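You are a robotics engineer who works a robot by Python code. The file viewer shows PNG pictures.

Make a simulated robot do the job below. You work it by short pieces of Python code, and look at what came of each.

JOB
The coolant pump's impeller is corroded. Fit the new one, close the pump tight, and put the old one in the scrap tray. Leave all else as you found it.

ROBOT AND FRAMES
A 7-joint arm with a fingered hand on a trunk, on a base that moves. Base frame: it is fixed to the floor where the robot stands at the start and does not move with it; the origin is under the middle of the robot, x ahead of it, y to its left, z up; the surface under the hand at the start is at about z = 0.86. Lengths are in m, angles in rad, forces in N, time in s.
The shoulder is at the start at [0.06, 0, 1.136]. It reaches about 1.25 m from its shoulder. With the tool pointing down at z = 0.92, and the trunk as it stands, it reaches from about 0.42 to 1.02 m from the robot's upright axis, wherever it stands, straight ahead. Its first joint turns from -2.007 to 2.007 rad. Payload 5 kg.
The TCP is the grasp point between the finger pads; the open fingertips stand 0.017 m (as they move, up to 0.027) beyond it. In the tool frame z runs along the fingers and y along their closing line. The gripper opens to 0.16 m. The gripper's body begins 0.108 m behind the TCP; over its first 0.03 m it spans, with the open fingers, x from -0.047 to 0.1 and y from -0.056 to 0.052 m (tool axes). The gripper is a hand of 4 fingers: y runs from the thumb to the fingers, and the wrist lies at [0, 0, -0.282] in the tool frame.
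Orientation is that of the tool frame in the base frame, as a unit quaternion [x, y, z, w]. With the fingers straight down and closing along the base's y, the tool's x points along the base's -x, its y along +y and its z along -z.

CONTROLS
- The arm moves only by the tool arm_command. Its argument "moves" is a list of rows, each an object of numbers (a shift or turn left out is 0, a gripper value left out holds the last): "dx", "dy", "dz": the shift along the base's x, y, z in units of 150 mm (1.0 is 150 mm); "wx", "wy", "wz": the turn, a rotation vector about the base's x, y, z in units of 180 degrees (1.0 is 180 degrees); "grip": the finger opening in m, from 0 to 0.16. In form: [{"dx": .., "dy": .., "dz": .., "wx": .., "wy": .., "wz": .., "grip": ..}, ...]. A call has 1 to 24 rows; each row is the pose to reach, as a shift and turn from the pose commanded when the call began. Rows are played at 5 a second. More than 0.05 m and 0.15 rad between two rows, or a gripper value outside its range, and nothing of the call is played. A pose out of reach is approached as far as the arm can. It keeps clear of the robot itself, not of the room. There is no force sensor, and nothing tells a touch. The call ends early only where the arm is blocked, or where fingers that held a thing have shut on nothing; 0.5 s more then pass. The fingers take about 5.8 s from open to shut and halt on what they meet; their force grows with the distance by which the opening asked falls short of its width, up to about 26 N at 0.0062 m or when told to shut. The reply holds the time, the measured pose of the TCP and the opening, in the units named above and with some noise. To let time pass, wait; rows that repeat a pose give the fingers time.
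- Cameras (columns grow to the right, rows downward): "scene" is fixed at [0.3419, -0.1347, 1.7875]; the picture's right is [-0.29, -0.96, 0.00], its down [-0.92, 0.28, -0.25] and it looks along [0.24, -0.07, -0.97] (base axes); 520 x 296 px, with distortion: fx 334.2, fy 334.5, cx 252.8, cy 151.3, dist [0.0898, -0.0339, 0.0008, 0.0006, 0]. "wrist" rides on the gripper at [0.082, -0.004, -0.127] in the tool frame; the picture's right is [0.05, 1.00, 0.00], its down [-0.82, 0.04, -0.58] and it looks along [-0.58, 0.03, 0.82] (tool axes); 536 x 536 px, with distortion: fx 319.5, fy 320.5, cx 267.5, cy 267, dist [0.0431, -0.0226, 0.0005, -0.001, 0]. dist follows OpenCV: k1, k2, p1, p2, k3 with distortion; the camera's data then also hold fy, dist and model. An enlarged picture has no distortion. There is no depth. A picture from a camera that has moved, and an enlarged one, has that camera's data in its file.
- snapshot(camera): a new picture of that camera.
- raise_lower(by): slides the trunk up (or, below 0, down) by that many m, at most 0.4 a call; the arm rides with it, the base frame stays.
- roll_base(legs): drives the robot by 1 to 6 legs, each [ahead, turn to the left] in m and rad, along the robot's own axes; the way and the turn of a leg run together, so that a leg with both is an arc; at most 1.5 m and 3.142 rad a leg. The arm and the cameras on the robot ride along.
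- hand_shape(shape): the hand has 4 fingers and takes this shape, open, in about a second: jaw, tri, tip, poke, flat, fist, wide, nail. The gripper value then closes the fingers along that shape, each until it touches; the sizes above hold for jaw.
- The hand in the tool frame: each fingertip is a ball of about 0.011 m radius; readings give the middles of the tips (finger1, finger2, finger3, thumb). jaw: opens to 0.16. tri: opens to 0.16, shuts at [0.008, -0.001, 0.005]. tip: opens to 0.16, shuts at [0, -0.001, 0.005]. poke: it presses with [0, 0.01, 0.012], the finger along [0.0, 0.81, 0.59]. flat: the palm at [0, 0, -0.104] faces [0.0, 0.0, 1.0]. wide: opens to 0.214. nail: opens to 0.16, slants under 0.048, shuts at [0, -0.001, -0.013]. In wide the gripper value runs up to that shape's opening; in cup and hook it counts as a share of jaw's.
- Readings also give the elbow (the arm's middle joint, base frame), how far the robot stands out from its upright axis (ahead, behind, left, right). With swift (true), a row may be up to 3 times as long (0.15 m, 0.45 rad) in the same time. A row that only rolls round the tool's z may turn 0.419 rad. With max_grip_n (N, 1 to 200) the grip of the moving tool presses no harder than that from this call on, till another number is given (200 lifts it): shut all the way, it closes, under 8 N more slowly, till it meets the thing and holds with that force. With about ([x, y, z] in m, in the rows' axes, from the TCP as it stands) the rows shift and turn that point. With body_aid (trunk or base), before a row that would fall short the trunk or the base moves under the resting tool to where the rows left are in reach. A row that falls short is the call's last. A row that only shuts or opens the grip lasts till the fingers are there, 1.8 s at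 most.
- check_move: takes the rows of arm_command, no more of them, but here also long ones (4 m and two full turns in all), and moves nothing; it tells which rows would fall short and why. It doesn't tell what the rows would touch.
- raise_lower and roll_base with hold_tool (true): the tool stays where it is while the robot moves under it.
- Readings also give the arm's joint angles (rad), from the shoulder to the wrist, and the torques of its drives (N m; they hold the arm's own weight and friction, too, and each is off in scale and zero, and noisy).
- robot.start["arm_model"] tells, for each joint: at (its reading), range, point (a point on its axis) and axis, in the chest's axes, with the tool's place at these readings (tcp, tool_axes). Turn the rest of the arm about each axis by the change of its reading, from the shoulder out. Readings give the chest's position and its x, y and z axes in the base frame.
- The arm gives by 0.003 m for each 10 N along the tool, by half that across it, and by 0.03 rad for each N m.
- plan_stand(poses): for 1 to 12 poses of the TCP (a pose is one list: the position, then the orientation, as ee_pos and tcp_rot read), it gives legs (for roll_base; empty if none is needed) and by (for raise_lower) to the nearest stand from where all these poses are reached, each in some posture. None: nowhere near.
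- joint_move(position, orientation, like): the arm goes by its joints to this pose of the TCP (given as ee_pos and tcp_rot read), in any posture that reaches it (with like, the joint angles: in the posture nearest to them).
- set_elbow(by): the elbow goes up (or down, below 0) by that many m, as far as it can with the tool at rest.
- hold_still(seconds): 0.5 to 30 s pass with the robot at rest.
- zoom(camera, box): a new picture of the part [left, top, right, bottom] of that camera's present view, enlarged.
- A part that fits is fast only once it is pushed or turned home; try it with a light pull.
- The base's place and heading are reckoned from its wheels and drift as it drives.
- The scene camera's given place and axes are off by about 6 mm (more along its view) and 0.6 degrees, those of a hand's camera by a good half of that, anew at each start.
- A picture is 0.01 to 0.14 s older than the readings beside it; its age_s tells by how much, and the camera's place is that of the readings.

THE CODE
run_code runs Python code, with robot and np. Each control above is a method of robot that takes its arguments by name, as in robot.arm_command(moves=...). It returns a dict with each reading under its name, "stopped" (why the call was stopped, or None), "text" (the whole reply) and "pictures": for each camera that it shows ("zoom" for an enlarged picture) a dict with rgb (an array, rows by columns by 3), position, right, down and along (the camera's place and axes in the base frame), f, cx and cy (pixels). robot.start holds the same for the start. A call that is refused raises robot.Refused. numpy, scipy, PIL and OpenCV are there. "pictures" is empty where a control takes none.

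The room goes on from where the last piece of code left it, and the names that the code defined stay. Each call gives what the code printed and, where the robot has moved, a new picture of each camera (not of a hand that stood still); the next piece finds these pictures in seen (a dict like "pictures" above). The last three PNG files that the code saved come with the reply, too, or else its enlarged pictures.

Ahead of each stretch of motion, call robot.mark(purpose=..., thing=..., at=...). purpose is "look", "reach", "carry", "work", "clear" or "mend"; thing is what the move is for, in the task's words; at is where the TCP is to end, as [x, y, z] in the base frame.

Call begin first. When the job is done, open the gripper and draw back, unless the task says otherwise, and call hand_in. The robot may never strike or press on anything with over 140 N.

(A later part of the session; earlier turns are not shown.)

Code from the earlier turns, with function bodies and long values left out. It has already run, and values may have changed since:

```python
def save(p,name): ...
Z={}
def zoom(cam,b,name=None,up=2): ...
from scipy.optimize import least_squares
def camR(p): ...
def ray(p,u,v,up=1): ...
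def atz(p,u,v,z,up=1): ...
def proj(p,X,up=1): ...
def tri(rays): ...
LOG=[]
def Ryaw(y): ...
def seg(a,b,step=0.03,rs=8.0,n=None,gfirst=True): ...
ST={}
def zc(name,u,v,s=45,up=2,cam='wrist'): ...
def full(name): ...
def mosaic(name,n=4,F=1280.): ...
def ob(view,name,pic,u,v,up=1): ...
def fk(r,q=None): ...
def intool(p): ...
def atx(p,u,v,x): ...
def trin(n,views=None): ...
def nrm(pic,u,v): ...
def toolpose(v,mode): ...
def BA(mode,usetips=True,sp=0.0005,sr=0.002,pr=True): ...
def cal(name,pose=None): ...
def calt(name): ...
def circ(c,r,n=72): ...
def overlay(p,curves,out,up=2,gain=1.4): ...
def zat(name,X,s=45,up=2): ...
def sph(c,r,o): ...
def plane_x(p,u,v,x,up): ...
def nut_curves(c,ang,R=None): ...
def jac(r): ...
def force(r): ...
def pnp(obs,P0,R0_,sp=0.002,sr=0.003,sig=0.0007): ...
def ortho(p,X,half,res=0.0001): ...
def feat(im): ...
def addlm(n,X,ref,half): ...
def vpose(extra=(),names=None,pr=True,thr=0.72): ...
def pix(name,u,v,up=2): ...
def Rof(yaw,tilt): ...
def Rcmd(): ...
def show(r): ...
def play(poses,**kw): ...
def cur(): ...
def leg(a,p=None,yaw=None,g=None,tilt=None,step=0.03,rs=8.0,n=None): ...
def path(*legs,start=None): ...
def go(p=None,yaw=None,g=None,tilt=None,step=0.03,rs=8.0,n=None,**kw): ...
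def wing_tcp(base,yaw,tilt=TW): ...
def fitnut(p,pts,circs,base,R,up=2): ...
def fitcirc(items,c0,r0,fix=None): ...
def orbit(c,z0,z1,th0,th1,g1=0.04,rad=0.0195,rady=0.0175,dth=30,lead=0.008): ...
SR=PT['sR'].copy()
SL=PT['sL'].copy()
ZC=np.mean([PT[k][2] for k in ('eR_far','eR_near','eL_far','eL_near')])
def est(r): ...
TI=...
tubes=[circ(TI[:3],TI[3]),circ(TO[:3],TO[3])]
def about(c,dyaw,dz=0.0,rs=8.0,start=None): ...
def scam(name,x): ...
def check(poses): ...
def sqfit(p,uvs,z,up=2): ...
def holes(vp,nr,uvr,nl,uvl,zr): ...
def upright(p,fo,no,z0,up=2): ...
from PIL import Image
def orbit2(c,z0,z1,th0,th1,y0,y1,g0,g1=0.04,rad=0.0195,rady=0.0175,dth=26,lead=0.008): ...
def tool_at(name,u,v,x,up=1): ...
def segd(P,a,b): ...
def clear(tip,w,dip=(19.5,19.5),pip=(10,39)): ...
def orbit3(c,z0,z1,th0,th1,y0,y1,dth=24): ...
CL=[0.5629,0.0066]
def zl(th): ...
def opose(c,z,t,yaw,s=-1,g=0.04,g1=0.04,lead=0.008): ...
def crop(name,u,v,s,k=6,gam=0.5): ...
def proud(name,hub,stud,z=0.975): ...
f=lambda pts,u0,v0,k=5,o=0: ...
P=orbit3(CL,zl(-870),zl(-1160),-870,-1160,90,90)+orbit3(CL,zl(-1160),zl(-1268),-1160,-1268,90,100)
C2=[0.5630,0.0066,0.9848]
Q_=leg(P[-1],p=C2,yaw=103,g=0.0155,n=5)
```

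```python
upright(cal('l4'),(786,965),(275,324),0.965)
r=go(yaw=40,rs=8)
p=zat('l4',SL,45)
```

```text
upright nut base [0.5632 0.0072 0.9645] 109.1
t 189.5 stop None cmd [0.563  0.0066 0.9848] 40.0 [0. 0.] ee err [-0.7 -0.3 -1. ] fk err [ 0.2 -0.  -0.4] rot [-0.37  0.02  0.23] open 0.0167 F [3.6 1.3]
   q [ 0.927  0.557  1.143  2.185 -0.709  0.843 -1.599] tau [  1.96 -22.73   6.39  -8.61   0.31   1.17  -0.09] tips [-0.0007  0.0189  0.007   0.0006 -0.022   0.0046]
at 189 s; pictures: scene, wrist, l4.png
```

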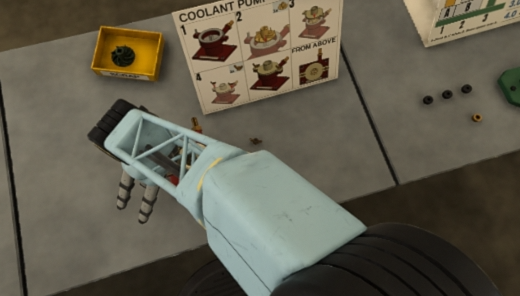

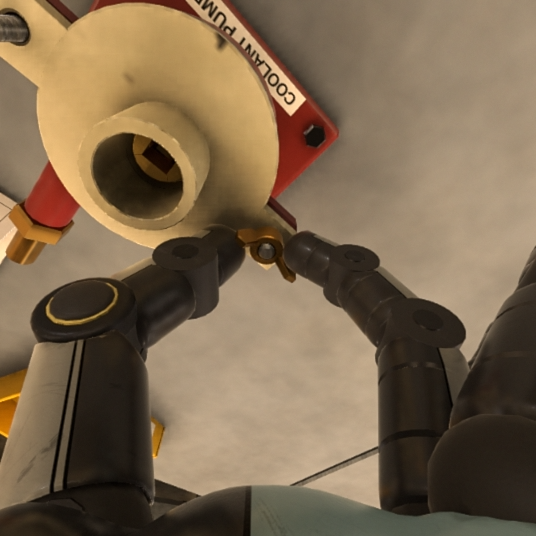

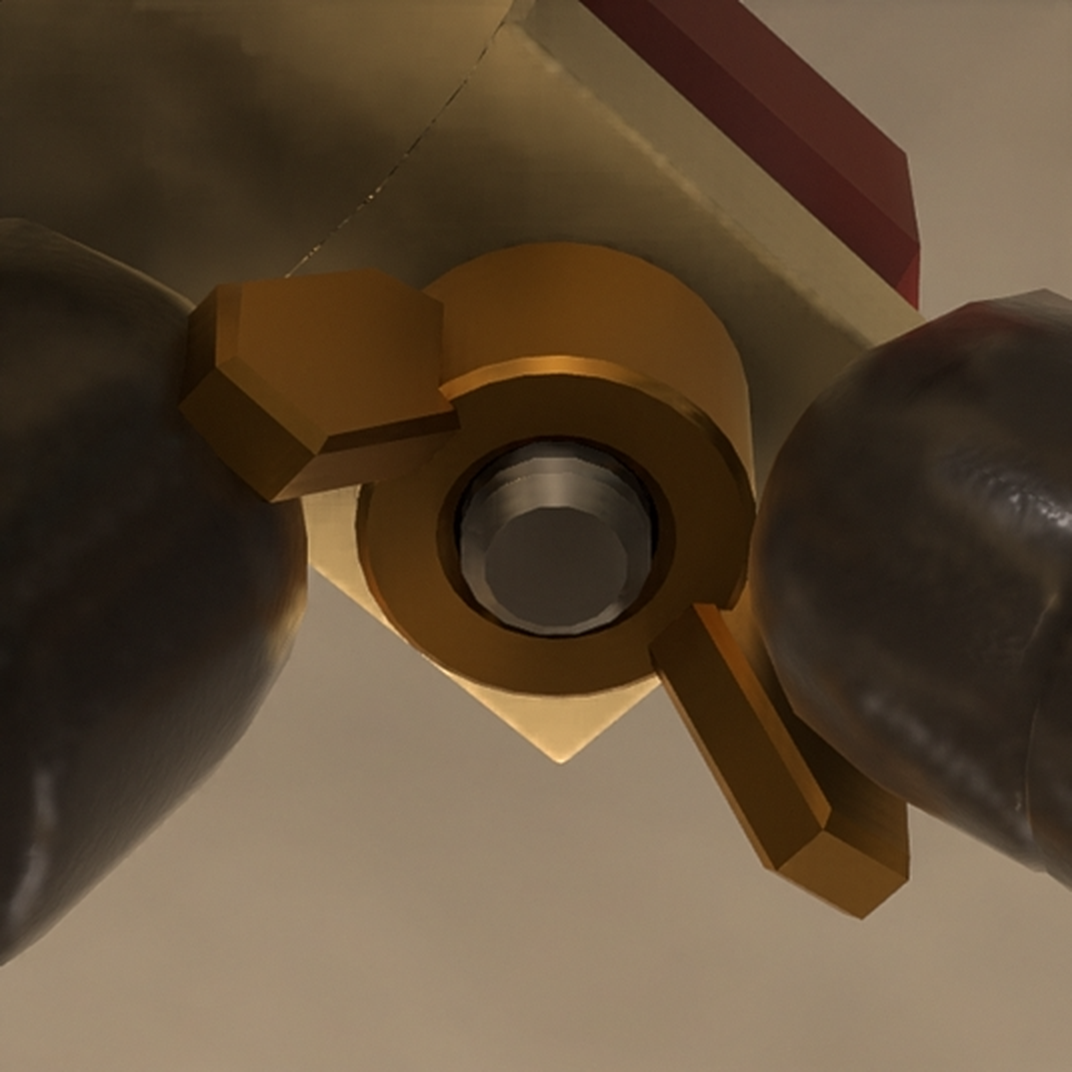

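```python
upright(cal('l4'),(886,899),(198,389),0.965)
Image.fromarray(crop('l4',278,270,100,10)).save('cmp.png')
print(np.mean([r['joint torques'][6] for c,r in LOG[25:60]]),np.std([r['joint torques'][6] for c,r in LOG[25:60]]))
```

```text
upright nut base [0.5634 0.0076 0.964 ] 91.6
-0.07457142857142857 0.08040408152905307
at 189 s; pictures: cmp.png
```

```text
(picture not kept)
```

```python
k=1932/200
proud('l4',[f([(388,950),(450,1190),(650,1372),(970,1444),(1300,1365),(1490,1170),(1548,950),(1470,720),(1280,540),(970,462),(650,550),(450,750)],178,170,k),f([(970,168),(640,218),(1380,250),(970,1718),(600,1665),(1300,1668)],178,170,k)],f([(622,1100),(680,925),(800,838),(950,808),(1120,835),(1245,918),(1310,1090),(1260,1255),(1130,1345),(960,1383),(790,1342),(680,1265)],178,170,k))
r=go(p=[0.5632,0.0068,0.9855],yaw=26,rs=5)
p=zat('l4',SL,45)
```

```text
l4 hub [563.54   7.48   5.03   7.94] proud mm [2.1] res [-0.  0.] r stud 2.96
t 190.5 stop None cmd [0.5632 0.0068 0.9855] 26.0 [0. 0.] ee err [ 0.4 -2.8  0.2] fk err [ 0.1 -0.5 -0.9] rot [-0.31  0.23  0.41] open 0.0172 F [ 0.5 -0.5]
   q [ 0.888  0.52   1.084  2.182 -0.653  0.819 -1.41 ] tau [ -0.54 -21.79   7.29 -11.6    0.19   0.18  -0.06] tips [ 0.      0.0199  0.0061  0.0005 -0.0214  0.0032]
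at 190 s; pictures: scene, wrist, l4.png
```

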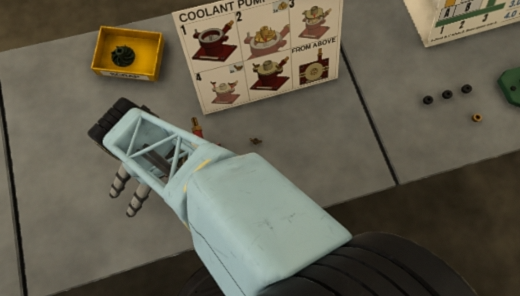

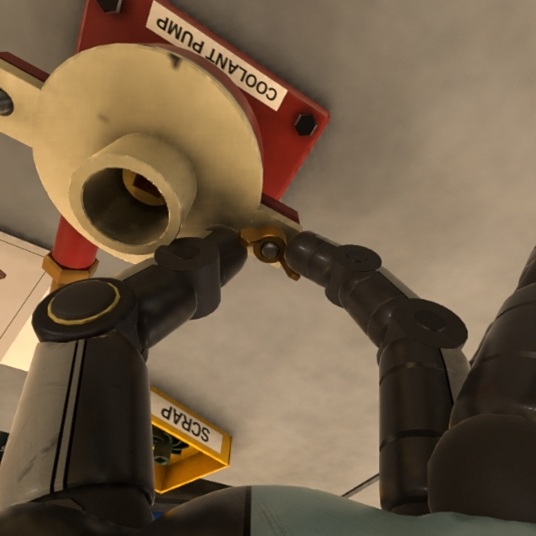

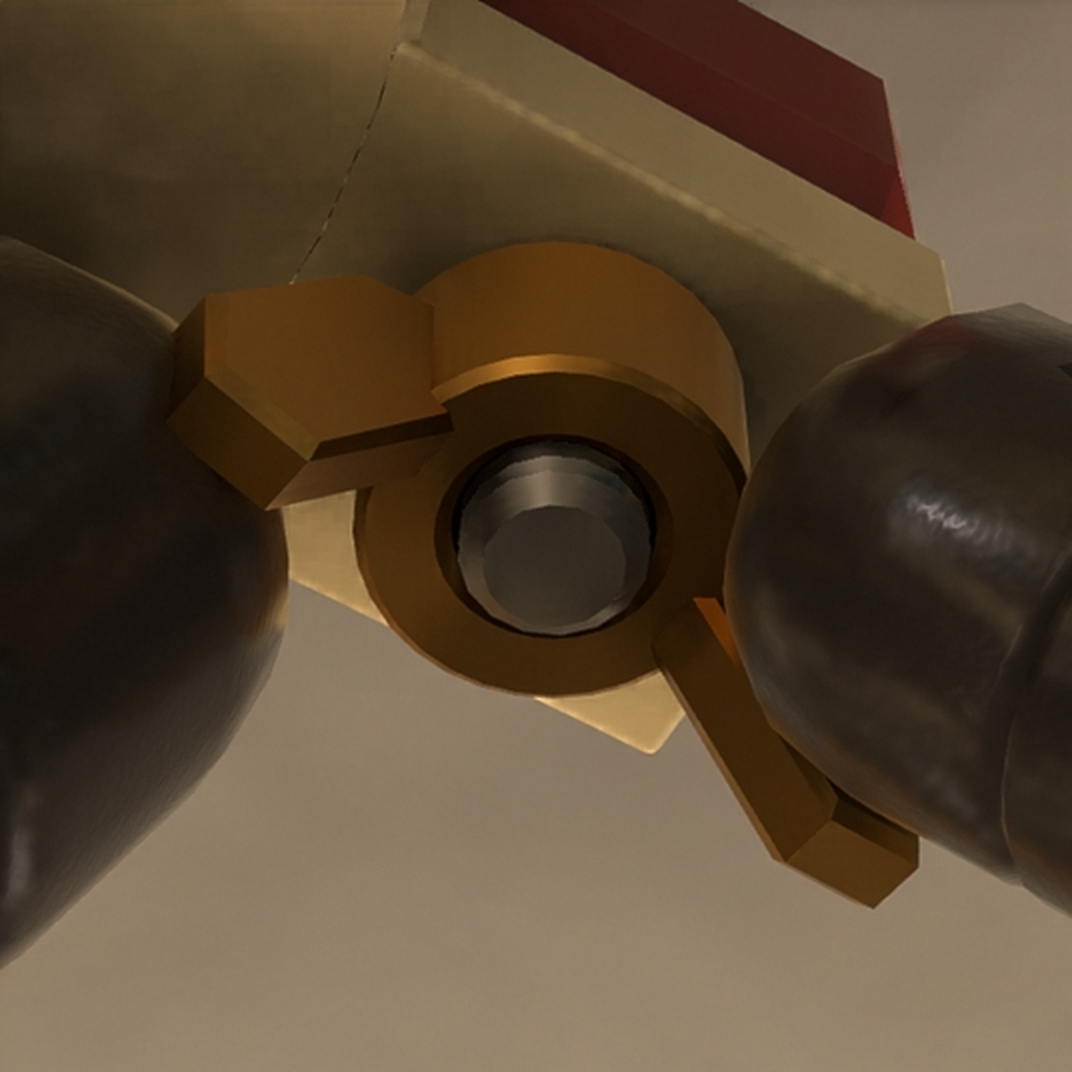

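```python
upright(cal('l4'),(896,888),(186,400),0.965)
full('w2'); q=cal('w2')
print('thumb DIP',tool_at('w2',181,252,0.0135),'PIP',tool_at('w2',82,303,0.015),'finger DIP',tool_at('w2',355,256,0.012))
print(tubes,TI)
overlay(q,[circ([0.563,-0.057,0.996],0.021),circ([0.563,-0.057,0.9631],0.021)],'ov',up=2)
P,R=est(LOG[-1][1])
def thumbclear(z,yaw,tilt=(0,0),c=(0.5635,0.007),tc=(0.563,-0.057),pts=None):
    R=Rof(yaw,tilt); P=np.r_[c,z]; rim=circ([tc[0],tc[1],0.996],0.021,180)
    a,b,e=[P+R.apply(x) for x in pts]
    return round(1e3*min(segd(rim,a,b)-0.012,segd(rim,b,e)-0.0135),1)
d=tool_at('w2',181,252,0.0135)*[0,1,1]; e=tool_at('w2',82,303,0.015)*[0,1,1]; TH=[np.array([0,-0.0214,0.0032]),d,e]
for z in (0.9838,0.9855,0.987,0.989): print(z,[thumbclear(z,y,pts=TH) for y in (40,30,26,20,10,0)],[thumbclear(z,y,(-8,0),pts=TH) for y in (20,10,0)],[thumbclear(z,y,(8,0),pts=TH) for y in (20,10,0)])
```

```text
upright nut base [0.5631 0.007  0.9652] 80.1
thumb DIP [ 0.0135 -0.0345 -0.0181] PIP [ 0.015  -0.0569 -0.0514] finger DIP [ 0.012   0.0372 -0.0129]
[array([[ 0.579 , -0.0569,  0.9958],
       [ 0.5789, -0.0555,  0.9958],
       [ 0.5788, -0.0541,  0.9958],
       [ 0.5785, -0.0527,  0.9958],
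       [ 0.578 , -0.0514,  0.9958],
       [ 0.5775, -0.0501,  0.9958],
       [ 0.5769, -0.0489,  0.9958],
       [ 0.5761, -0.0477,  0.9958],
       [ 0.5753, -0.0466,  0.9958],
       [ 0.5743, -0.0456,  0.9958],
       [ 0.5733, -0.0446,  0.9958],
       [ 0.5722, -0.0438,  0.9958],
       [ 0.571 , -0.043 ,  0.9958],
       [ 0.5698, -0.0424,  0.9958],
       [ 0.5685, -0.0419,  0.9958],
       [ 0.5672, -0.0415,  0.9958],
       [ 0.5658, -0.0412,  0.9958],
       [ 0.5644, -0.041 ,  0.9958],
       [ 0.5631, -0.0409,  0.9958],
       [ 0.5617, -0.041 ,  0.9958],
       [ 0.5603, -0.0412,  0.9958],
       [ 0.5589, -0.0415,  0.9958],
       [ 0.5576, -0.0419,  0.9958],
       [ 0.5563, -0.0424,  0.9958],
       [ 0.5551, -0.043 ,  0.9958],
       [ 0.5539, -0.0438,  0.9958],
       [ 0.5528, -0.0446,  0.9958],
       [ 0.5518, -0.0456,  0.9958],
       [ 0.5508, -0.0466,  0.9958],
       [ 0.55  , -0.0477,  0.9958],
       [ 0.5492, -0.0489,  0.9958],
       [ 0.5486, -0.0501,  0.9958],
       [ 0.5481, -0.0514,  0.9958],
       [ 0.5476, -0.0527,  0.9958],
       [ 0.5473, -0.0541,  0.9958],
       [ 0.5472, -0.0555,  0.9958],
       [ 0.5471, -0.0569,  0.9958],
       [ 0.5472, -0.0582,  0.9958],
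       [ 0.5473, -0.0596,  0.9958],
       [ 0.5476, -0.061 ,  0.9958],
       [ 0.5481, -0.0623,  0.9958],
       [ 0.5486, -0.0636,  0.9958],
       [ 0.5492, -0.0648,  0.9958],
       [ 0.55  , -0.066 ,  0.9958],
       [ 0.5508, -0.0671,  0.9958],
       [ 0.5518, -0.0681,  0.9958],
       [ 0.5528, -0.0691,  0.9958],
       [ 0.5539, -0.0699,  0.9958],
       [ 0.5551, -0.0707,  0.9958],
       [ 0.5563, -0.0713,  0.9958],
       [ 0.5576, -0.0718,  0.9958],
       [ 0.5589, -0.0723,  0.9958],
       [ 0.5603, -0.0726,  0.9958],
       [ 0.5617, -0.0728,  0.9958],
       [ 0.5631, -0.0728,  0.9958],
       [ 0.5644, -0.0728,  0.9958],
       [ 0.5658, -0.0726,  0.9958],
       [ 0.5672, -0.0723,  0.9958],
       [ 0.5685, -0.0718,  0.9958],
       [ 0.5698, -0.0713,  0.9958],
       [ 0.571 , -0.0707,  0.9958],
       [ 0.5722, -0.0699,  0.9958],
       [ 0.5733, -0.0691,  0.9958],
       [ 0.5743, -0.0681,  0.9958],
       [ 0.5753, -0.0671,  0.9958],
       [ 0.5761, -0.066 ,  0.9958],
       [ 0.5769, -0.0648,  0.9958],
       [ 0.5775, -0.0636,  0.9958],
       [ 0.578 , -0.0623,  0.9958],
       [ 0.5785, -0.061 ,  0.9958],
       [ 0.5788, -0.0596,  0.9958],
       [ 0.5789, -0.0582,  0.9958],
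       [ 0.579 , -0.0569,  0.9958]]), array([[ 0.584 , -0.0569,  0.9957],
       [ 0.5839, -0.055 ,  0.9957],
       [ 0.5836, -0.0532,  0.9957],
       [ 0.5832, -0.0515,  0.9957],
       [ 0.5827, -0.0497,  0.9957],
       [ 0.582 , -0.048 ,  0.9957],
       [ 0.5812, -0.0464,  0.9957],
       [ 0.5802, -0.0449,  0.9957],
       [ 0.5791, -0.0434,  0.9957],
       [ 0.5778, -0.0421,  0.9957],
       [ 0.5765, -0.0408,  0.9957],
       [ 0.575 , -0.0397,  0.9957],
       [ 0.5735, -0.0387,  0.9957],
       [ 0.5719, -0.0379,  0.9957],
       [ 0.5702, -0.0372,  0.9957],
       [ 0.5684, -0.0366,  0.9957],
       [ 0.5667, -0.0362,  0.9957],
       [ 0.5648, -0.036 ,  0.9957],
       [ 0.563 , -0.0359,  0.9957],
       [ 0.5612, -0.036 ,  0.9957],
       [ 0.5594, -0.0362,  0.9957],
       [ 0.5576, -0.0366,  0.9957],
       [ 0.5559, -0.0372,  0.9957],
       [ 0.5542, -0.0379,  0.9957],
       [ 0.5525, -0.0387,  0.9957],
       [ 0.551 , -0.0397,  0.9957],
       [ 0.5496, -0.0408,  0.9957],
       [ 0.5482, -0.0421,  0.9957],
       [ 0.547 , -0.0434,  0.9957],
       [ 0.5459, -0.0449,  0.9957],
       [ 0.5449, -0.0464,  0.9957],
       [ 0.544 , -0.048 ,  0.9957],
       [ 0.5433, -0.0497,  0.9957],
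       [ 0.5428, -0.0515,  0.9957],
       [ 0.5424, -0.0532,  0.9957],
       [ 0.5422, -0.055 ,  0.9957],
       [ 0.5421, -0.0569,  0.9957],
       [ 0.5422, -0.0587,  0.9957],
       [ 0.5424, -0.0605,  0.9957],
       [ 0.5428, -0.0623,  0.9957],
       [ 0.5433, -0.064 ,  0.9957],
       [ 0.544 , -0.0657,  0.9957],
       [ 0.5449, -0.0673,  0.9957],
       [ 0.5459, -0.0689,  0.9957],
       [ 0.547 , -0.0703,  0.9957],
       [ 0.5482, -0.0717,  0.9957],
       [ 0.5496, -0.0729,  0.9957],
       [ 0.551 , -0.074 ,  0.9957],
       [ 0.5525, -0.075 ,  0.9957],
       [ 0.5542, -0.0759,  0.9957],
       [ 0.5559, -0.0766,  0.9957],
       [ 0.5576, -0.0771,  0.9957],
       [ 0.5594, -0.0775,  0.9957],
       [ 0.5612, -0.0777,  0.9957],
       [ 0.563 , -0.0778,  0.9957],
       [ 0.5648, -0.0777,  0.9957],
       [ 0.5667, -0.0775,  0.9957],
       [ 0.5684, -0.0771,  0.9957],
       [ 0.5702, -0.0766,  0.9957],
       [ 0.5719, -0.0759,  0.9957],
       [ 0.5735, -0.075 ,  0.9957],
       [ 0.575 , -0.074 ,  0.9957],
       [ 0.5765, -0.0729,  0.9957],
       [ 0.5778, -0.0717,  0.9957],
       [ 0.5791, -0.0703,  0.9957],
       [ 0.5802, -0.0689,  0.9957],
       [ 0.5812, -0.0673,  0.9957],
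       [ 0.582 , -0.0657,  0.9957],
       [ 0.5827, -0.064 ,  0.9957],
       [ 0.5832, -0.0623,  0.9957],
       [ 0.5836, -0.0605,  0.9957],
       [ 0.5839, -0.0587,  0.9957],
       [ 0.584 , -0.0569,  0.9957]])] [ 0.5631 -0.0569  0.9958  0.016 ]
0.9838 [np.float64(10.1), np.float64(4.9), np.float64(3.1), np.float64(0.7), np.float64(-2.1), np.float64(-3.1)] [np.float64(-3.4), np.float64(-6.9), np.float64(-8.1)] [np.float64(4.9), np.float64(2.8), np.float64(2.0)]
0.9855 [np.float64(10.6), np.float64(5.6), np.float64(3.8), np.float64(1.5), np.float64(-1.1), np.float64(-2.1)] [np.float64(-2.5), np.float64(-5.8), np.float64(-7.0)] [np.float64(5.9), np.float64(3.9), np.float64(3.2)]
0.987 [np.float64(11.1), np.float64(6.2), np.float64(4.5), np.float64(2.3), np.float64(-0.2), np.float64(-1.0)] [np.float64(-1.7), np.float64(-4.9), np.float64(-6.0)] [np.float64(6.8), np.float64(4.7), np.float64(3.9)]
0.989 [np.float64(12.0), np.float64(7.2), np.float64(5.6), np.float64(3.5), np.float64(1.3), np.float64(0.5)] [np.float64(-0.7), np.float64(-3.6), np.float64(-4.7)] [np.float64(7.5), np.float64(5.5), np.float64(4.7)]
at 190 s; pictures: ov.png
```

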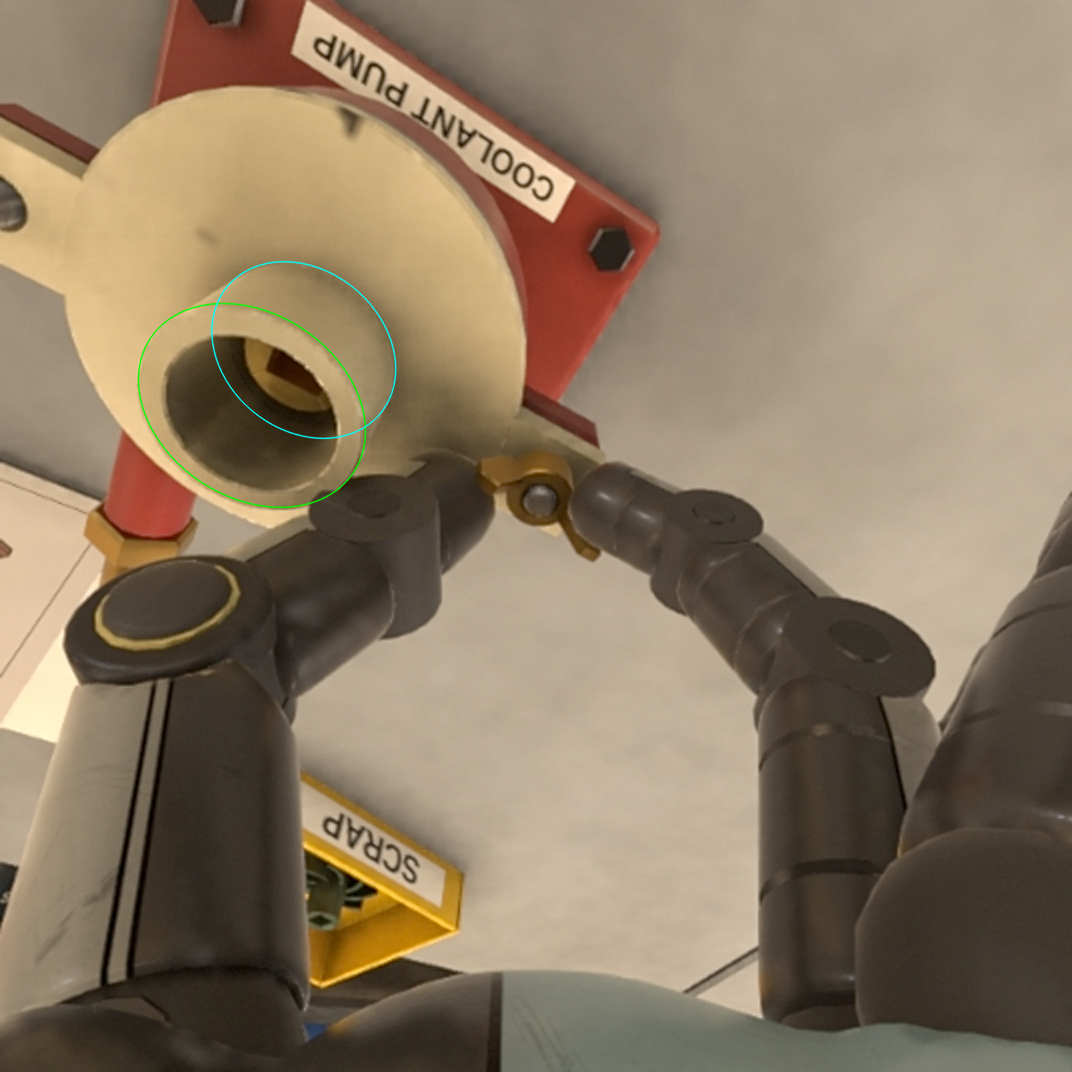

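```python
r=go(p=[0.5630,0.0084,0.9853],yaw=2,tilt=[5,0],rs=6.5)
p=zat('l4',SL,45)
```

```text
t 191.8 stop None cmd [0.563  0.0084 0.9853] 2.0 [5. 0.] ee err [ 0.4 -2.4 -0.8] fk err [ 0.5 -0.1 -0.1] rot [-0.32  0.18  0.44] open 0.0152 F [0.5 1.2]
   q [ 0.724  0.44   0.927  2.183 -0.632  0.805 -0.981] tau [  0.98 -21.49   3.42  -9.42  -0.09   0.47  -0.05] tips [ 0.0001  0.0184  0.0057  0.0005 -0.0214  0.0032]
at 192 s; pictures: scene, wrist, l4.png
```

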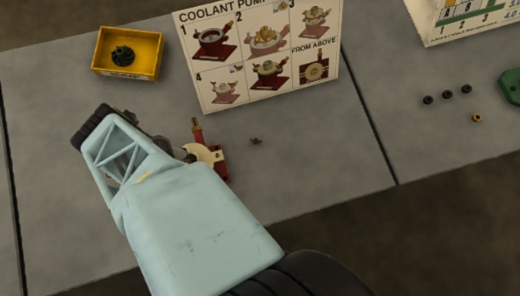

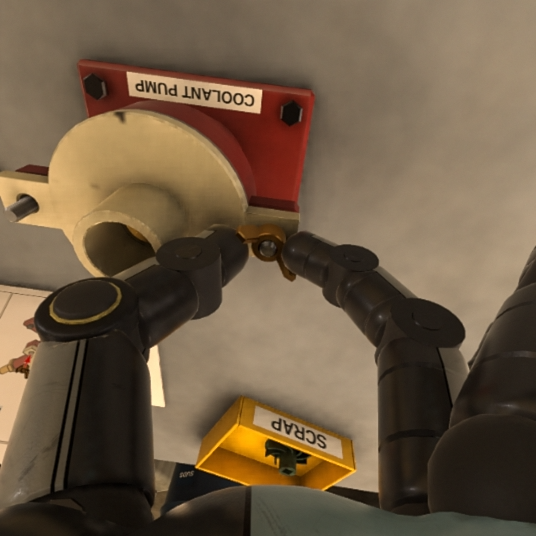

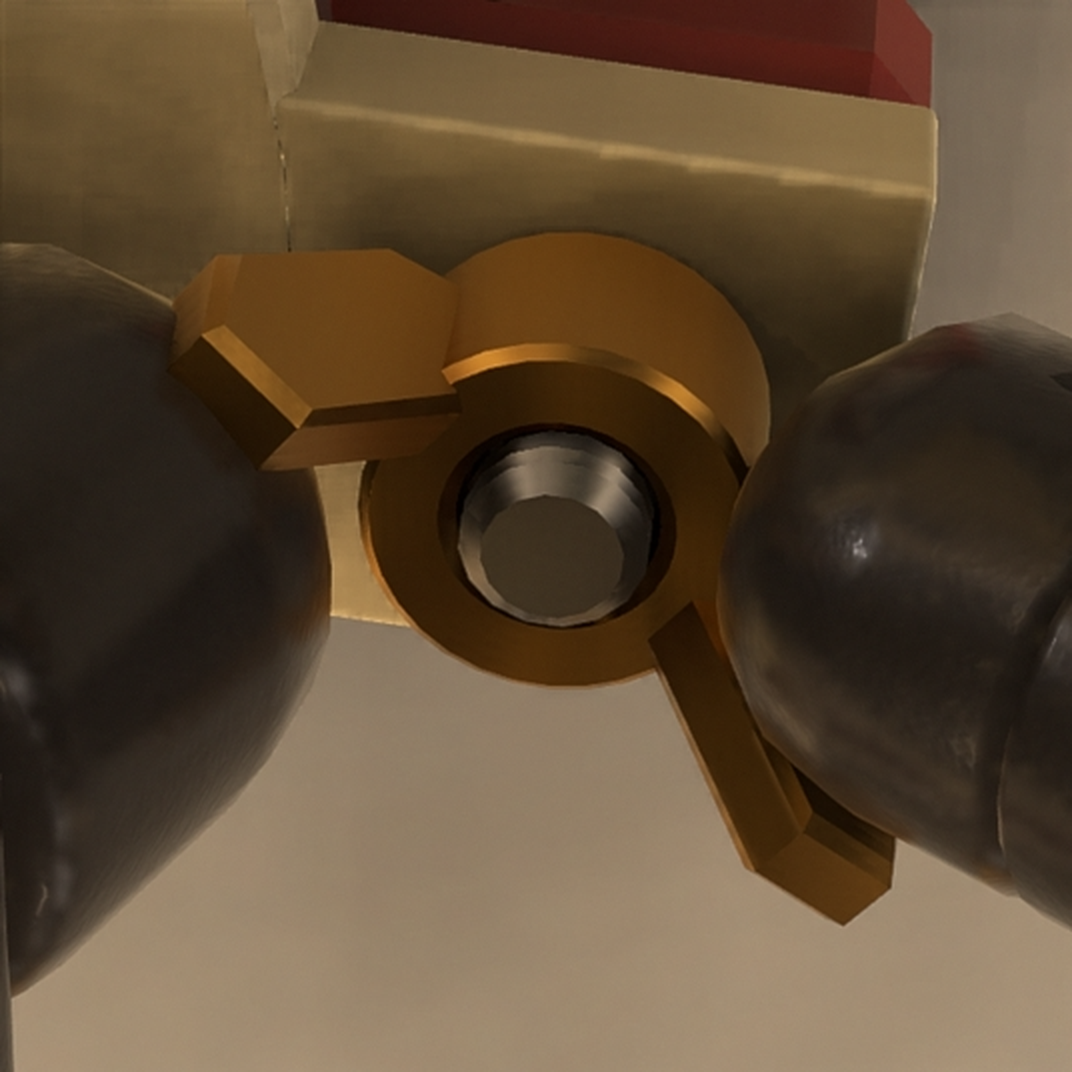

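```python
upright(cal('l4'),(867,905),(188,352),0.965)
from scipy.ndimage import map_coordinates, gaussian_filter
from scipy.optimize import minimize
def autoproud(name,uv,h0=2.1,z=0.975,show_=True):
    q=cal(name); im=np.log(q['rgb'].astype(float)+8); ims=[gaussian_filter(im[...,k],0.8) for k in range(3)]
    c0=atz(q,uv[0],uv[1],z,2)
    def edge(c,r,d=0.00008):
        a=proj(q,circ(c,r-d,180)); b=proj(q,circ(c,r+d,180))
        D=np.stack([map_coordinates(I,[a[:,1],a[:,0]],order=1)-map_coordinates(I,[b[:,1],b[:,0]],order=1) for I in ims],1)
        return np.sqrt(np.linalg.norm(D,axis=1)).mean()
    best=None
    for dx in (-.2,0,.2):
      for dy in (-.2,0,.2):
        s=minimize(lambda x:-edge(c0+np.r_[x[:2],0]*1e-3,5.0e-3*x[2])-edge(c0+np.r_[x[:2],0]*1e-3,7.89e-3*x[2]),[dx,dy,1.0],method='Nelder-Mead',options=dict(initial_simplex=np.array([dx,dy,1.0])+np.r_[[[0,0,0]],np.diag([.1,.1,.015])]))
        if best is None or s.fun<best.fun: best=s
    c=c0+np.r_[best.x[:2],0]*1e-3; k=best.x[2]
    hs=np.arange(h0-0.7,h0+0.7,0.01); e=[edge(c+[0,0,h*1e-3*k],2.92e-3*k) for h in hs]; h=hs[np.argmax(e)]
    print(name,'centre',c,'scale',round(k,3),'proud',round(h,2))
    if show_:
        overlay(q,[circ(c,5e-3*k),circ(c,7.89e-3*k),circ(c+[0,0,h*1e-3*k],2.92e-3*k)],'ov_'+name,up=2,gain=1.8)
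    return h
autoproud('l4',(557,525))
autoproud('D',((171+103)*2,(162+87)*2))
```

```text
upright nut base [0.5634 0.0071 0.9641] 53.3
l4 centre [0.5636 0.0069 0.975 ] scale 1.007 proud 2.31
D centre [ 0.5624 -0.122   0.975 ] scale 1.002 proud 2.11
at 192 s; pictures: ov_l4.png, ov_D.png
```

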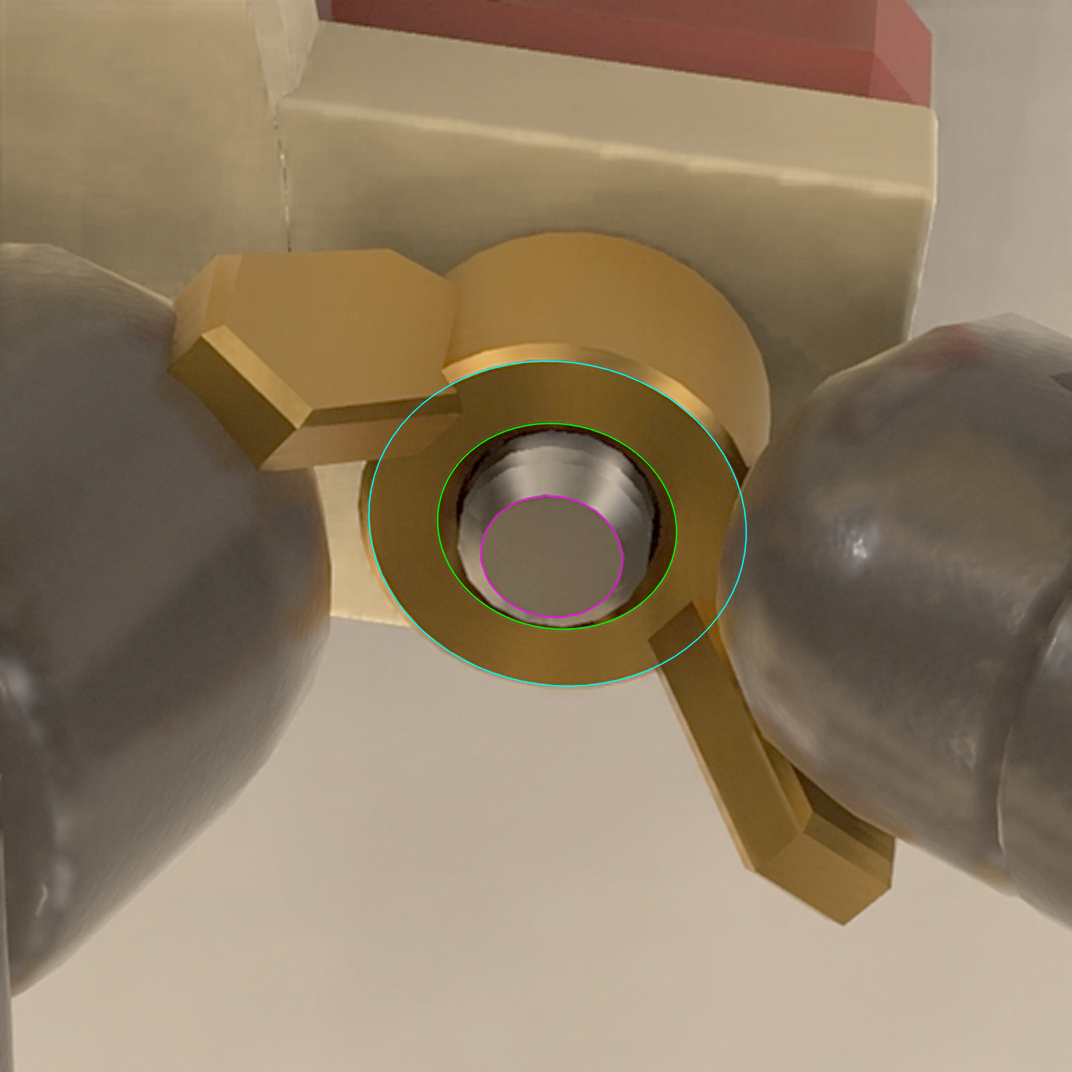

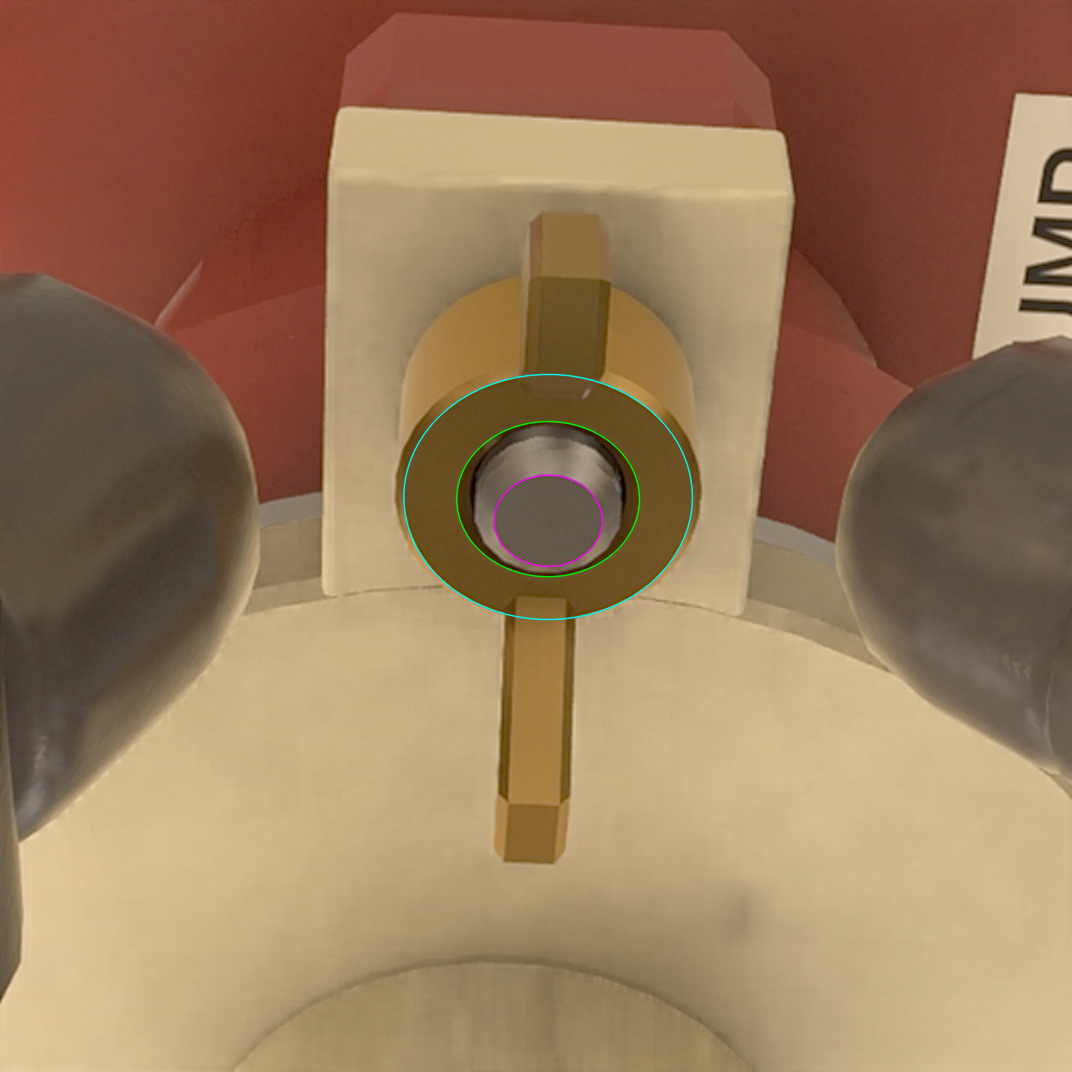

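```python
r=play(path(dict(yaw=-14,n=2),dict(p=[0.5631,0.0080,0.9848],yaw=-42,tilt=[0,0],n=4)))
p=zat('l4',SL,45)
```

```text
t 193.6 stop None cmd [0.5631 0.008  0.9848] -42.0 [0. 0.] ee err [ 0.6 -0.8 -2.2] fk err [-0.9  0.2 -0.3] rot [0.01 0.25 0.07] open 0.0173 F [-0.8 -3.2]
   q [ 0.67   0.391  0.792  2.182 -0.421  0.728 -0.429] tau [ -1.66 -21.05   5.23 -11.15   0.54  -0.4    0.15] tips [ 0.0001  0.0184  0.0057  0.0003 -0.0198  0.0022]
at 194 s; pictures: scene, wrist, l4.png
```

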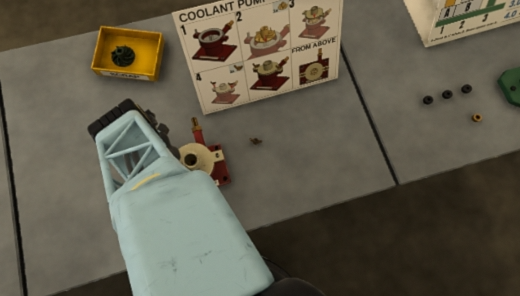

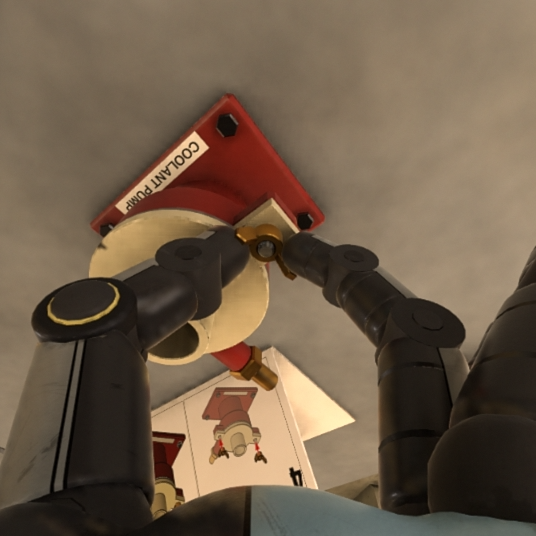

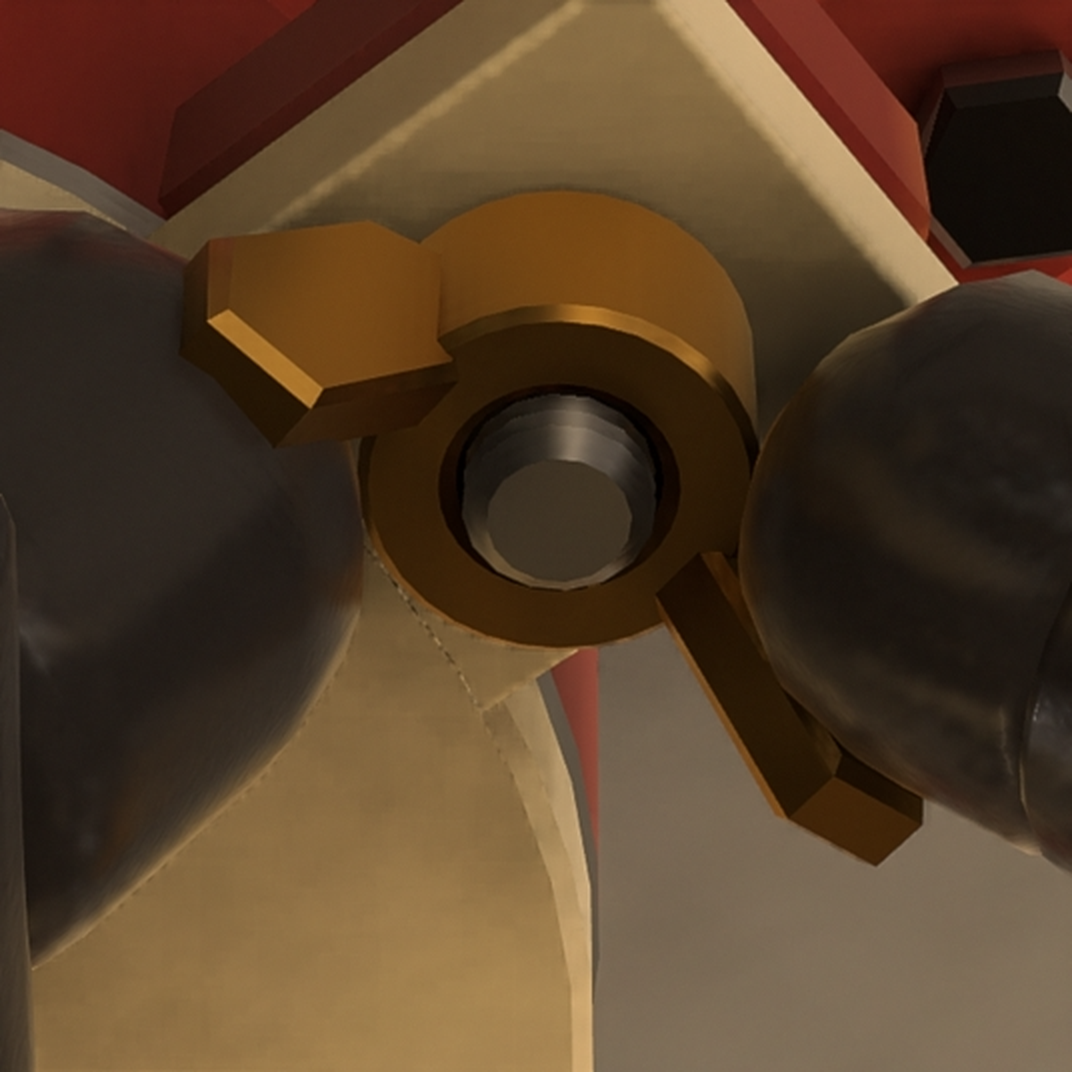

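```python
upright(cal('l4'),(900,846),(196,337),0.965)
autoproud('l4',(560,487),2.4,show_=False)
print([k for k in Z if k not in ST])
p=zc('card',255,55,90,cam='scene') if False else zoom('scene',[168,0,345,118],'card',2)
```

```text
upright nut base [0.5628 0.0082 0.9641] 10.2
l4 centre [0.5628 0.0079 0.975 ] scale 1.002 proud 2.5
['card', 'pump', 'imp', 'c1', 'c2', 'c3', 'c4', 'c5', 'c6', 'p1', 'tray', 'other', 'w_imp', 'w_card', 'S', 'c4n', 's1']
at 194 s; pictures: card.png
```

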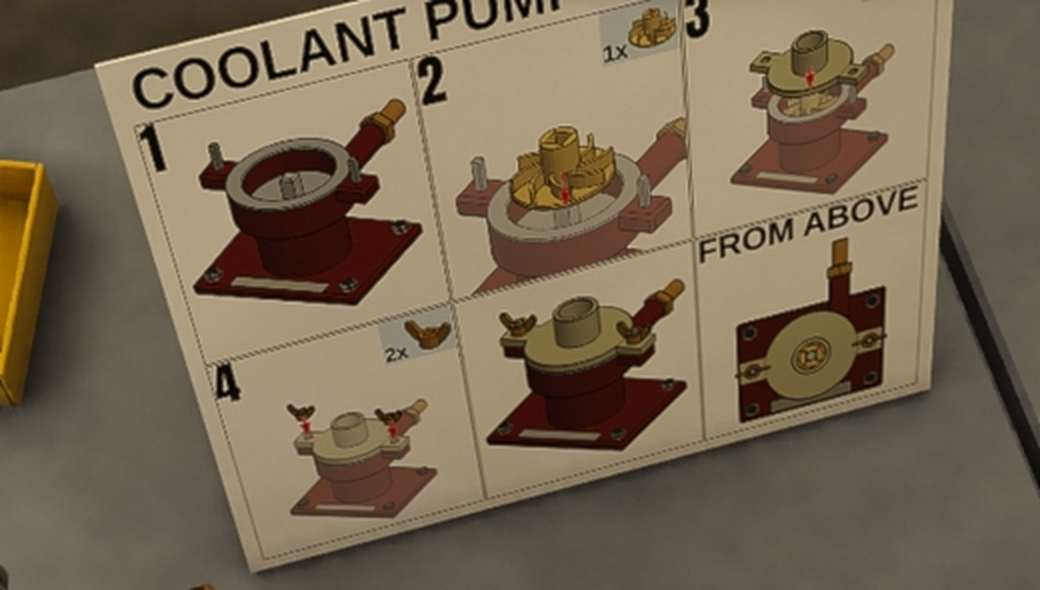

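```python
r=go(p=[0.5630,0.0082,0.9850],yaw=-62,n=4)
p=zat('l4',SL,45)
```

```text
t 194.8 stop None cmd [0.563  0.0082 0.985 ] -62.0 [0. 0.] ee err [ 1.3 -1.8 -0.7] fk err [ 1.9  0.7 -0.4] rot [0.06 0.62 0.97] open 0.0154 F [-2.  -5.5]
   q [ 0.611  0.374  0.721  2.178 -0.372  0.723 -0.14 ] tau [ -1.08 -21.88   4.87 -12.17   0.87  -0.92   0.29] tips [-0.0004  0.0186  0.0063  0.0003 -0.0211  0.0054]
at 195 s; pictures: scene, wrist, l4.png
```

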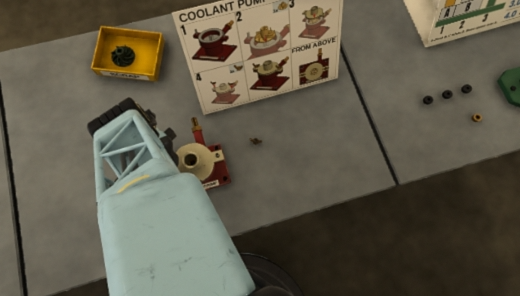

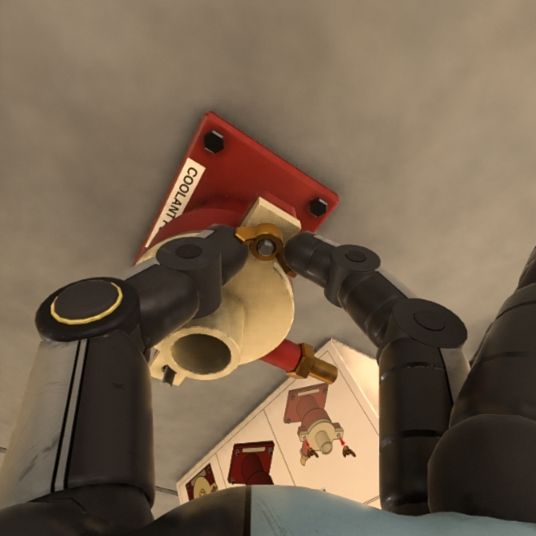

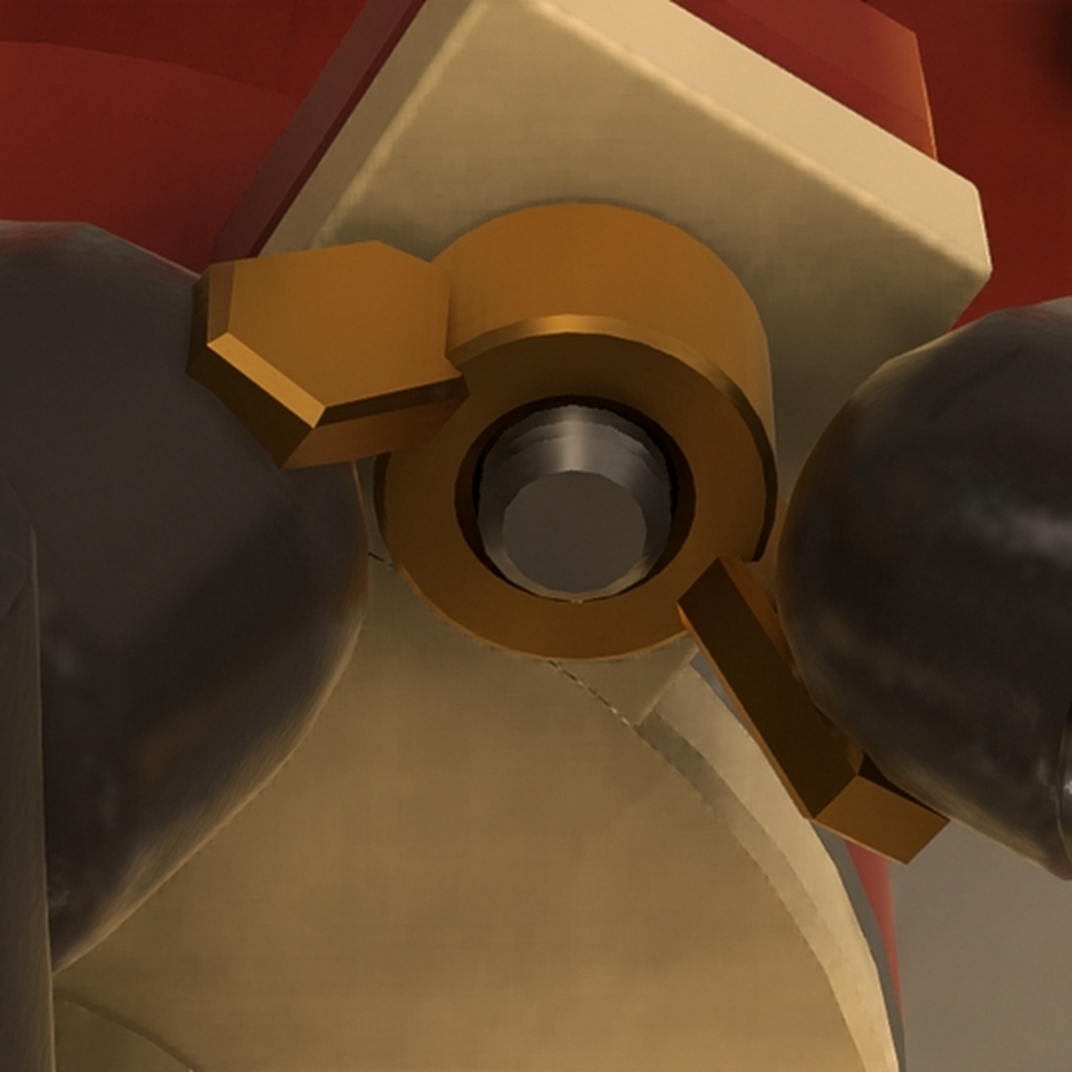

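```python
upright(cal('l4'),(927,842),(197,358),0.965)
autoproud('l4',(575,498),2.5,show_=False)
r=go(yaw=-76,n=3)
p=zat('l4',SL,45)
```

```text
upright nut base [0.5641 0.0083 0.9643] -6.1
l4 centre [0.5642 0.0078 0.975 ] scale 1.006 proud 2.54
t 195.9 stop None cmd [0.563  0.0082 0.985 ] -76.0 [0. 0.] ee err [ 0.9 -2.  -0.6] fk err [ 1.5 -0.8 -0.6] rot [-0.02  0.33  0.93] open 0.0153 F [-0.2 -3. ]
   q [ 0.562  0.356  0.656  2.182 -0.333  0.707  0.065] tau [ -0.76 -22.15   3.64 -10.46   0.56  -0.18   0.28] tips [-0.0003  0.0186  0.0069  0.0007 -0.0216  0.0045]
at 196 s; pictures: scene, wrist, l4.png
```

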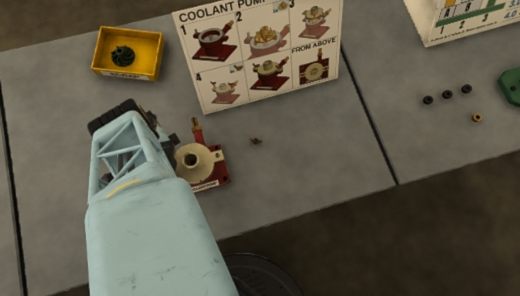

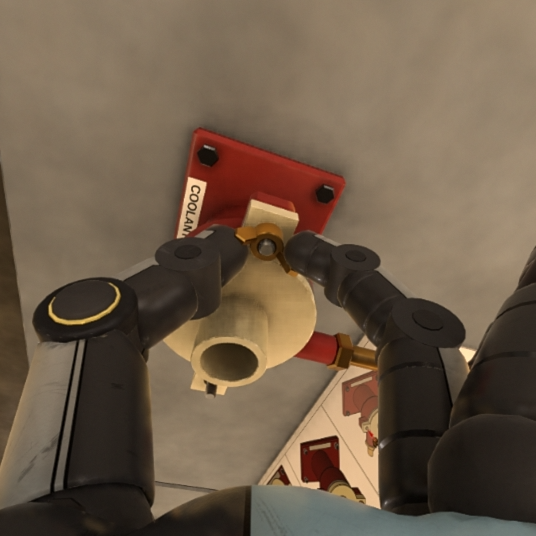

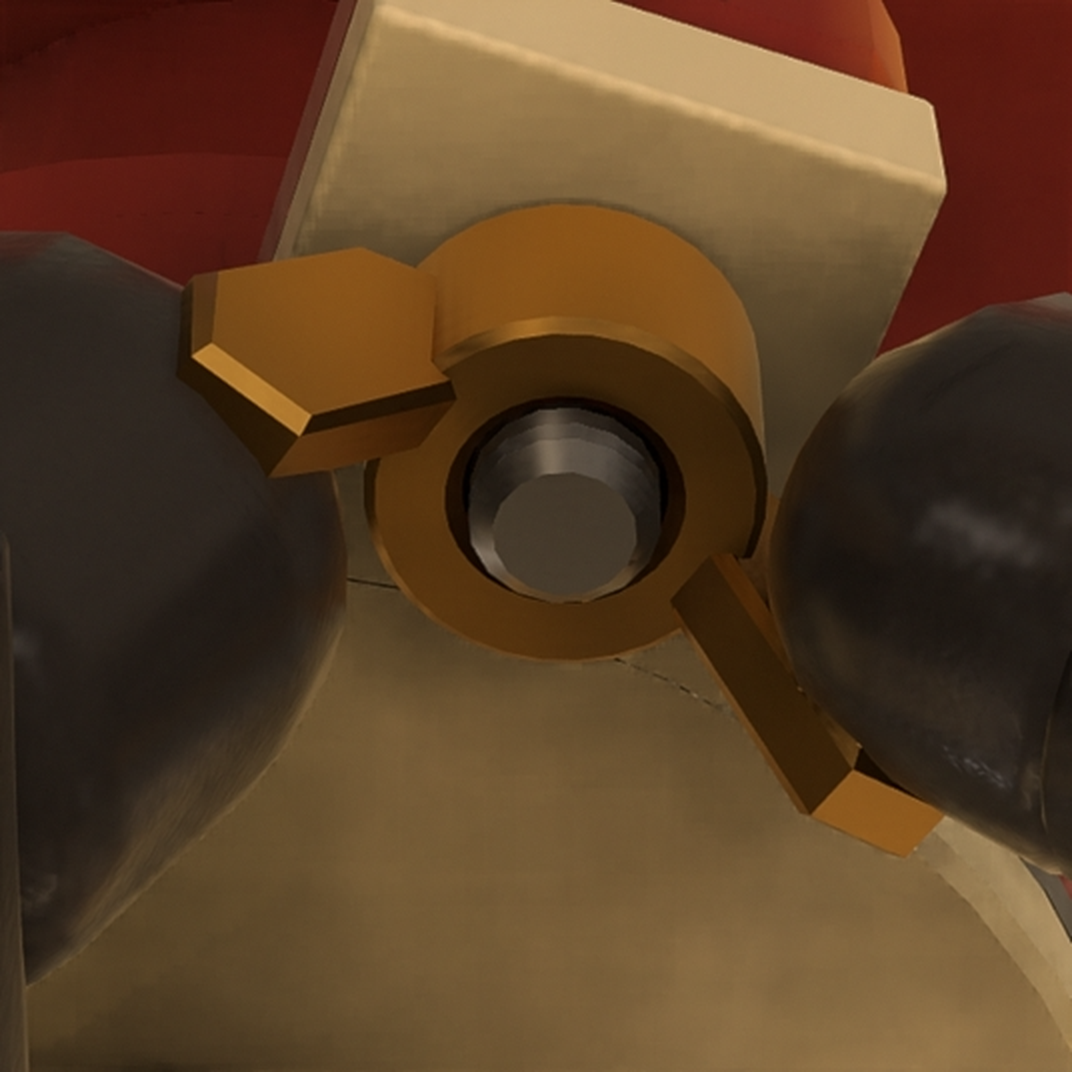

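```python
upright(cal('l4'),(923,835),(186,365),0.965)
autoproud('l4',(566,500),2.5,show_=False)
p=zat('l8',SR,45)
q=cal('l8')
overlay(q,[circ(SR,0.0029),circ([SR[0],SR[1],ZC+0.0005],0.004),tubes[1],tubes[0]],'ov',up=2)
```

```text
upright nut base [0.5644 0.0077 0.9639] -19.2
l4 centre [0.5642 0.0074 0.975 ] scale 1.005 proud 2.55
at 196 s; pictures: l8.png, ov.png
```

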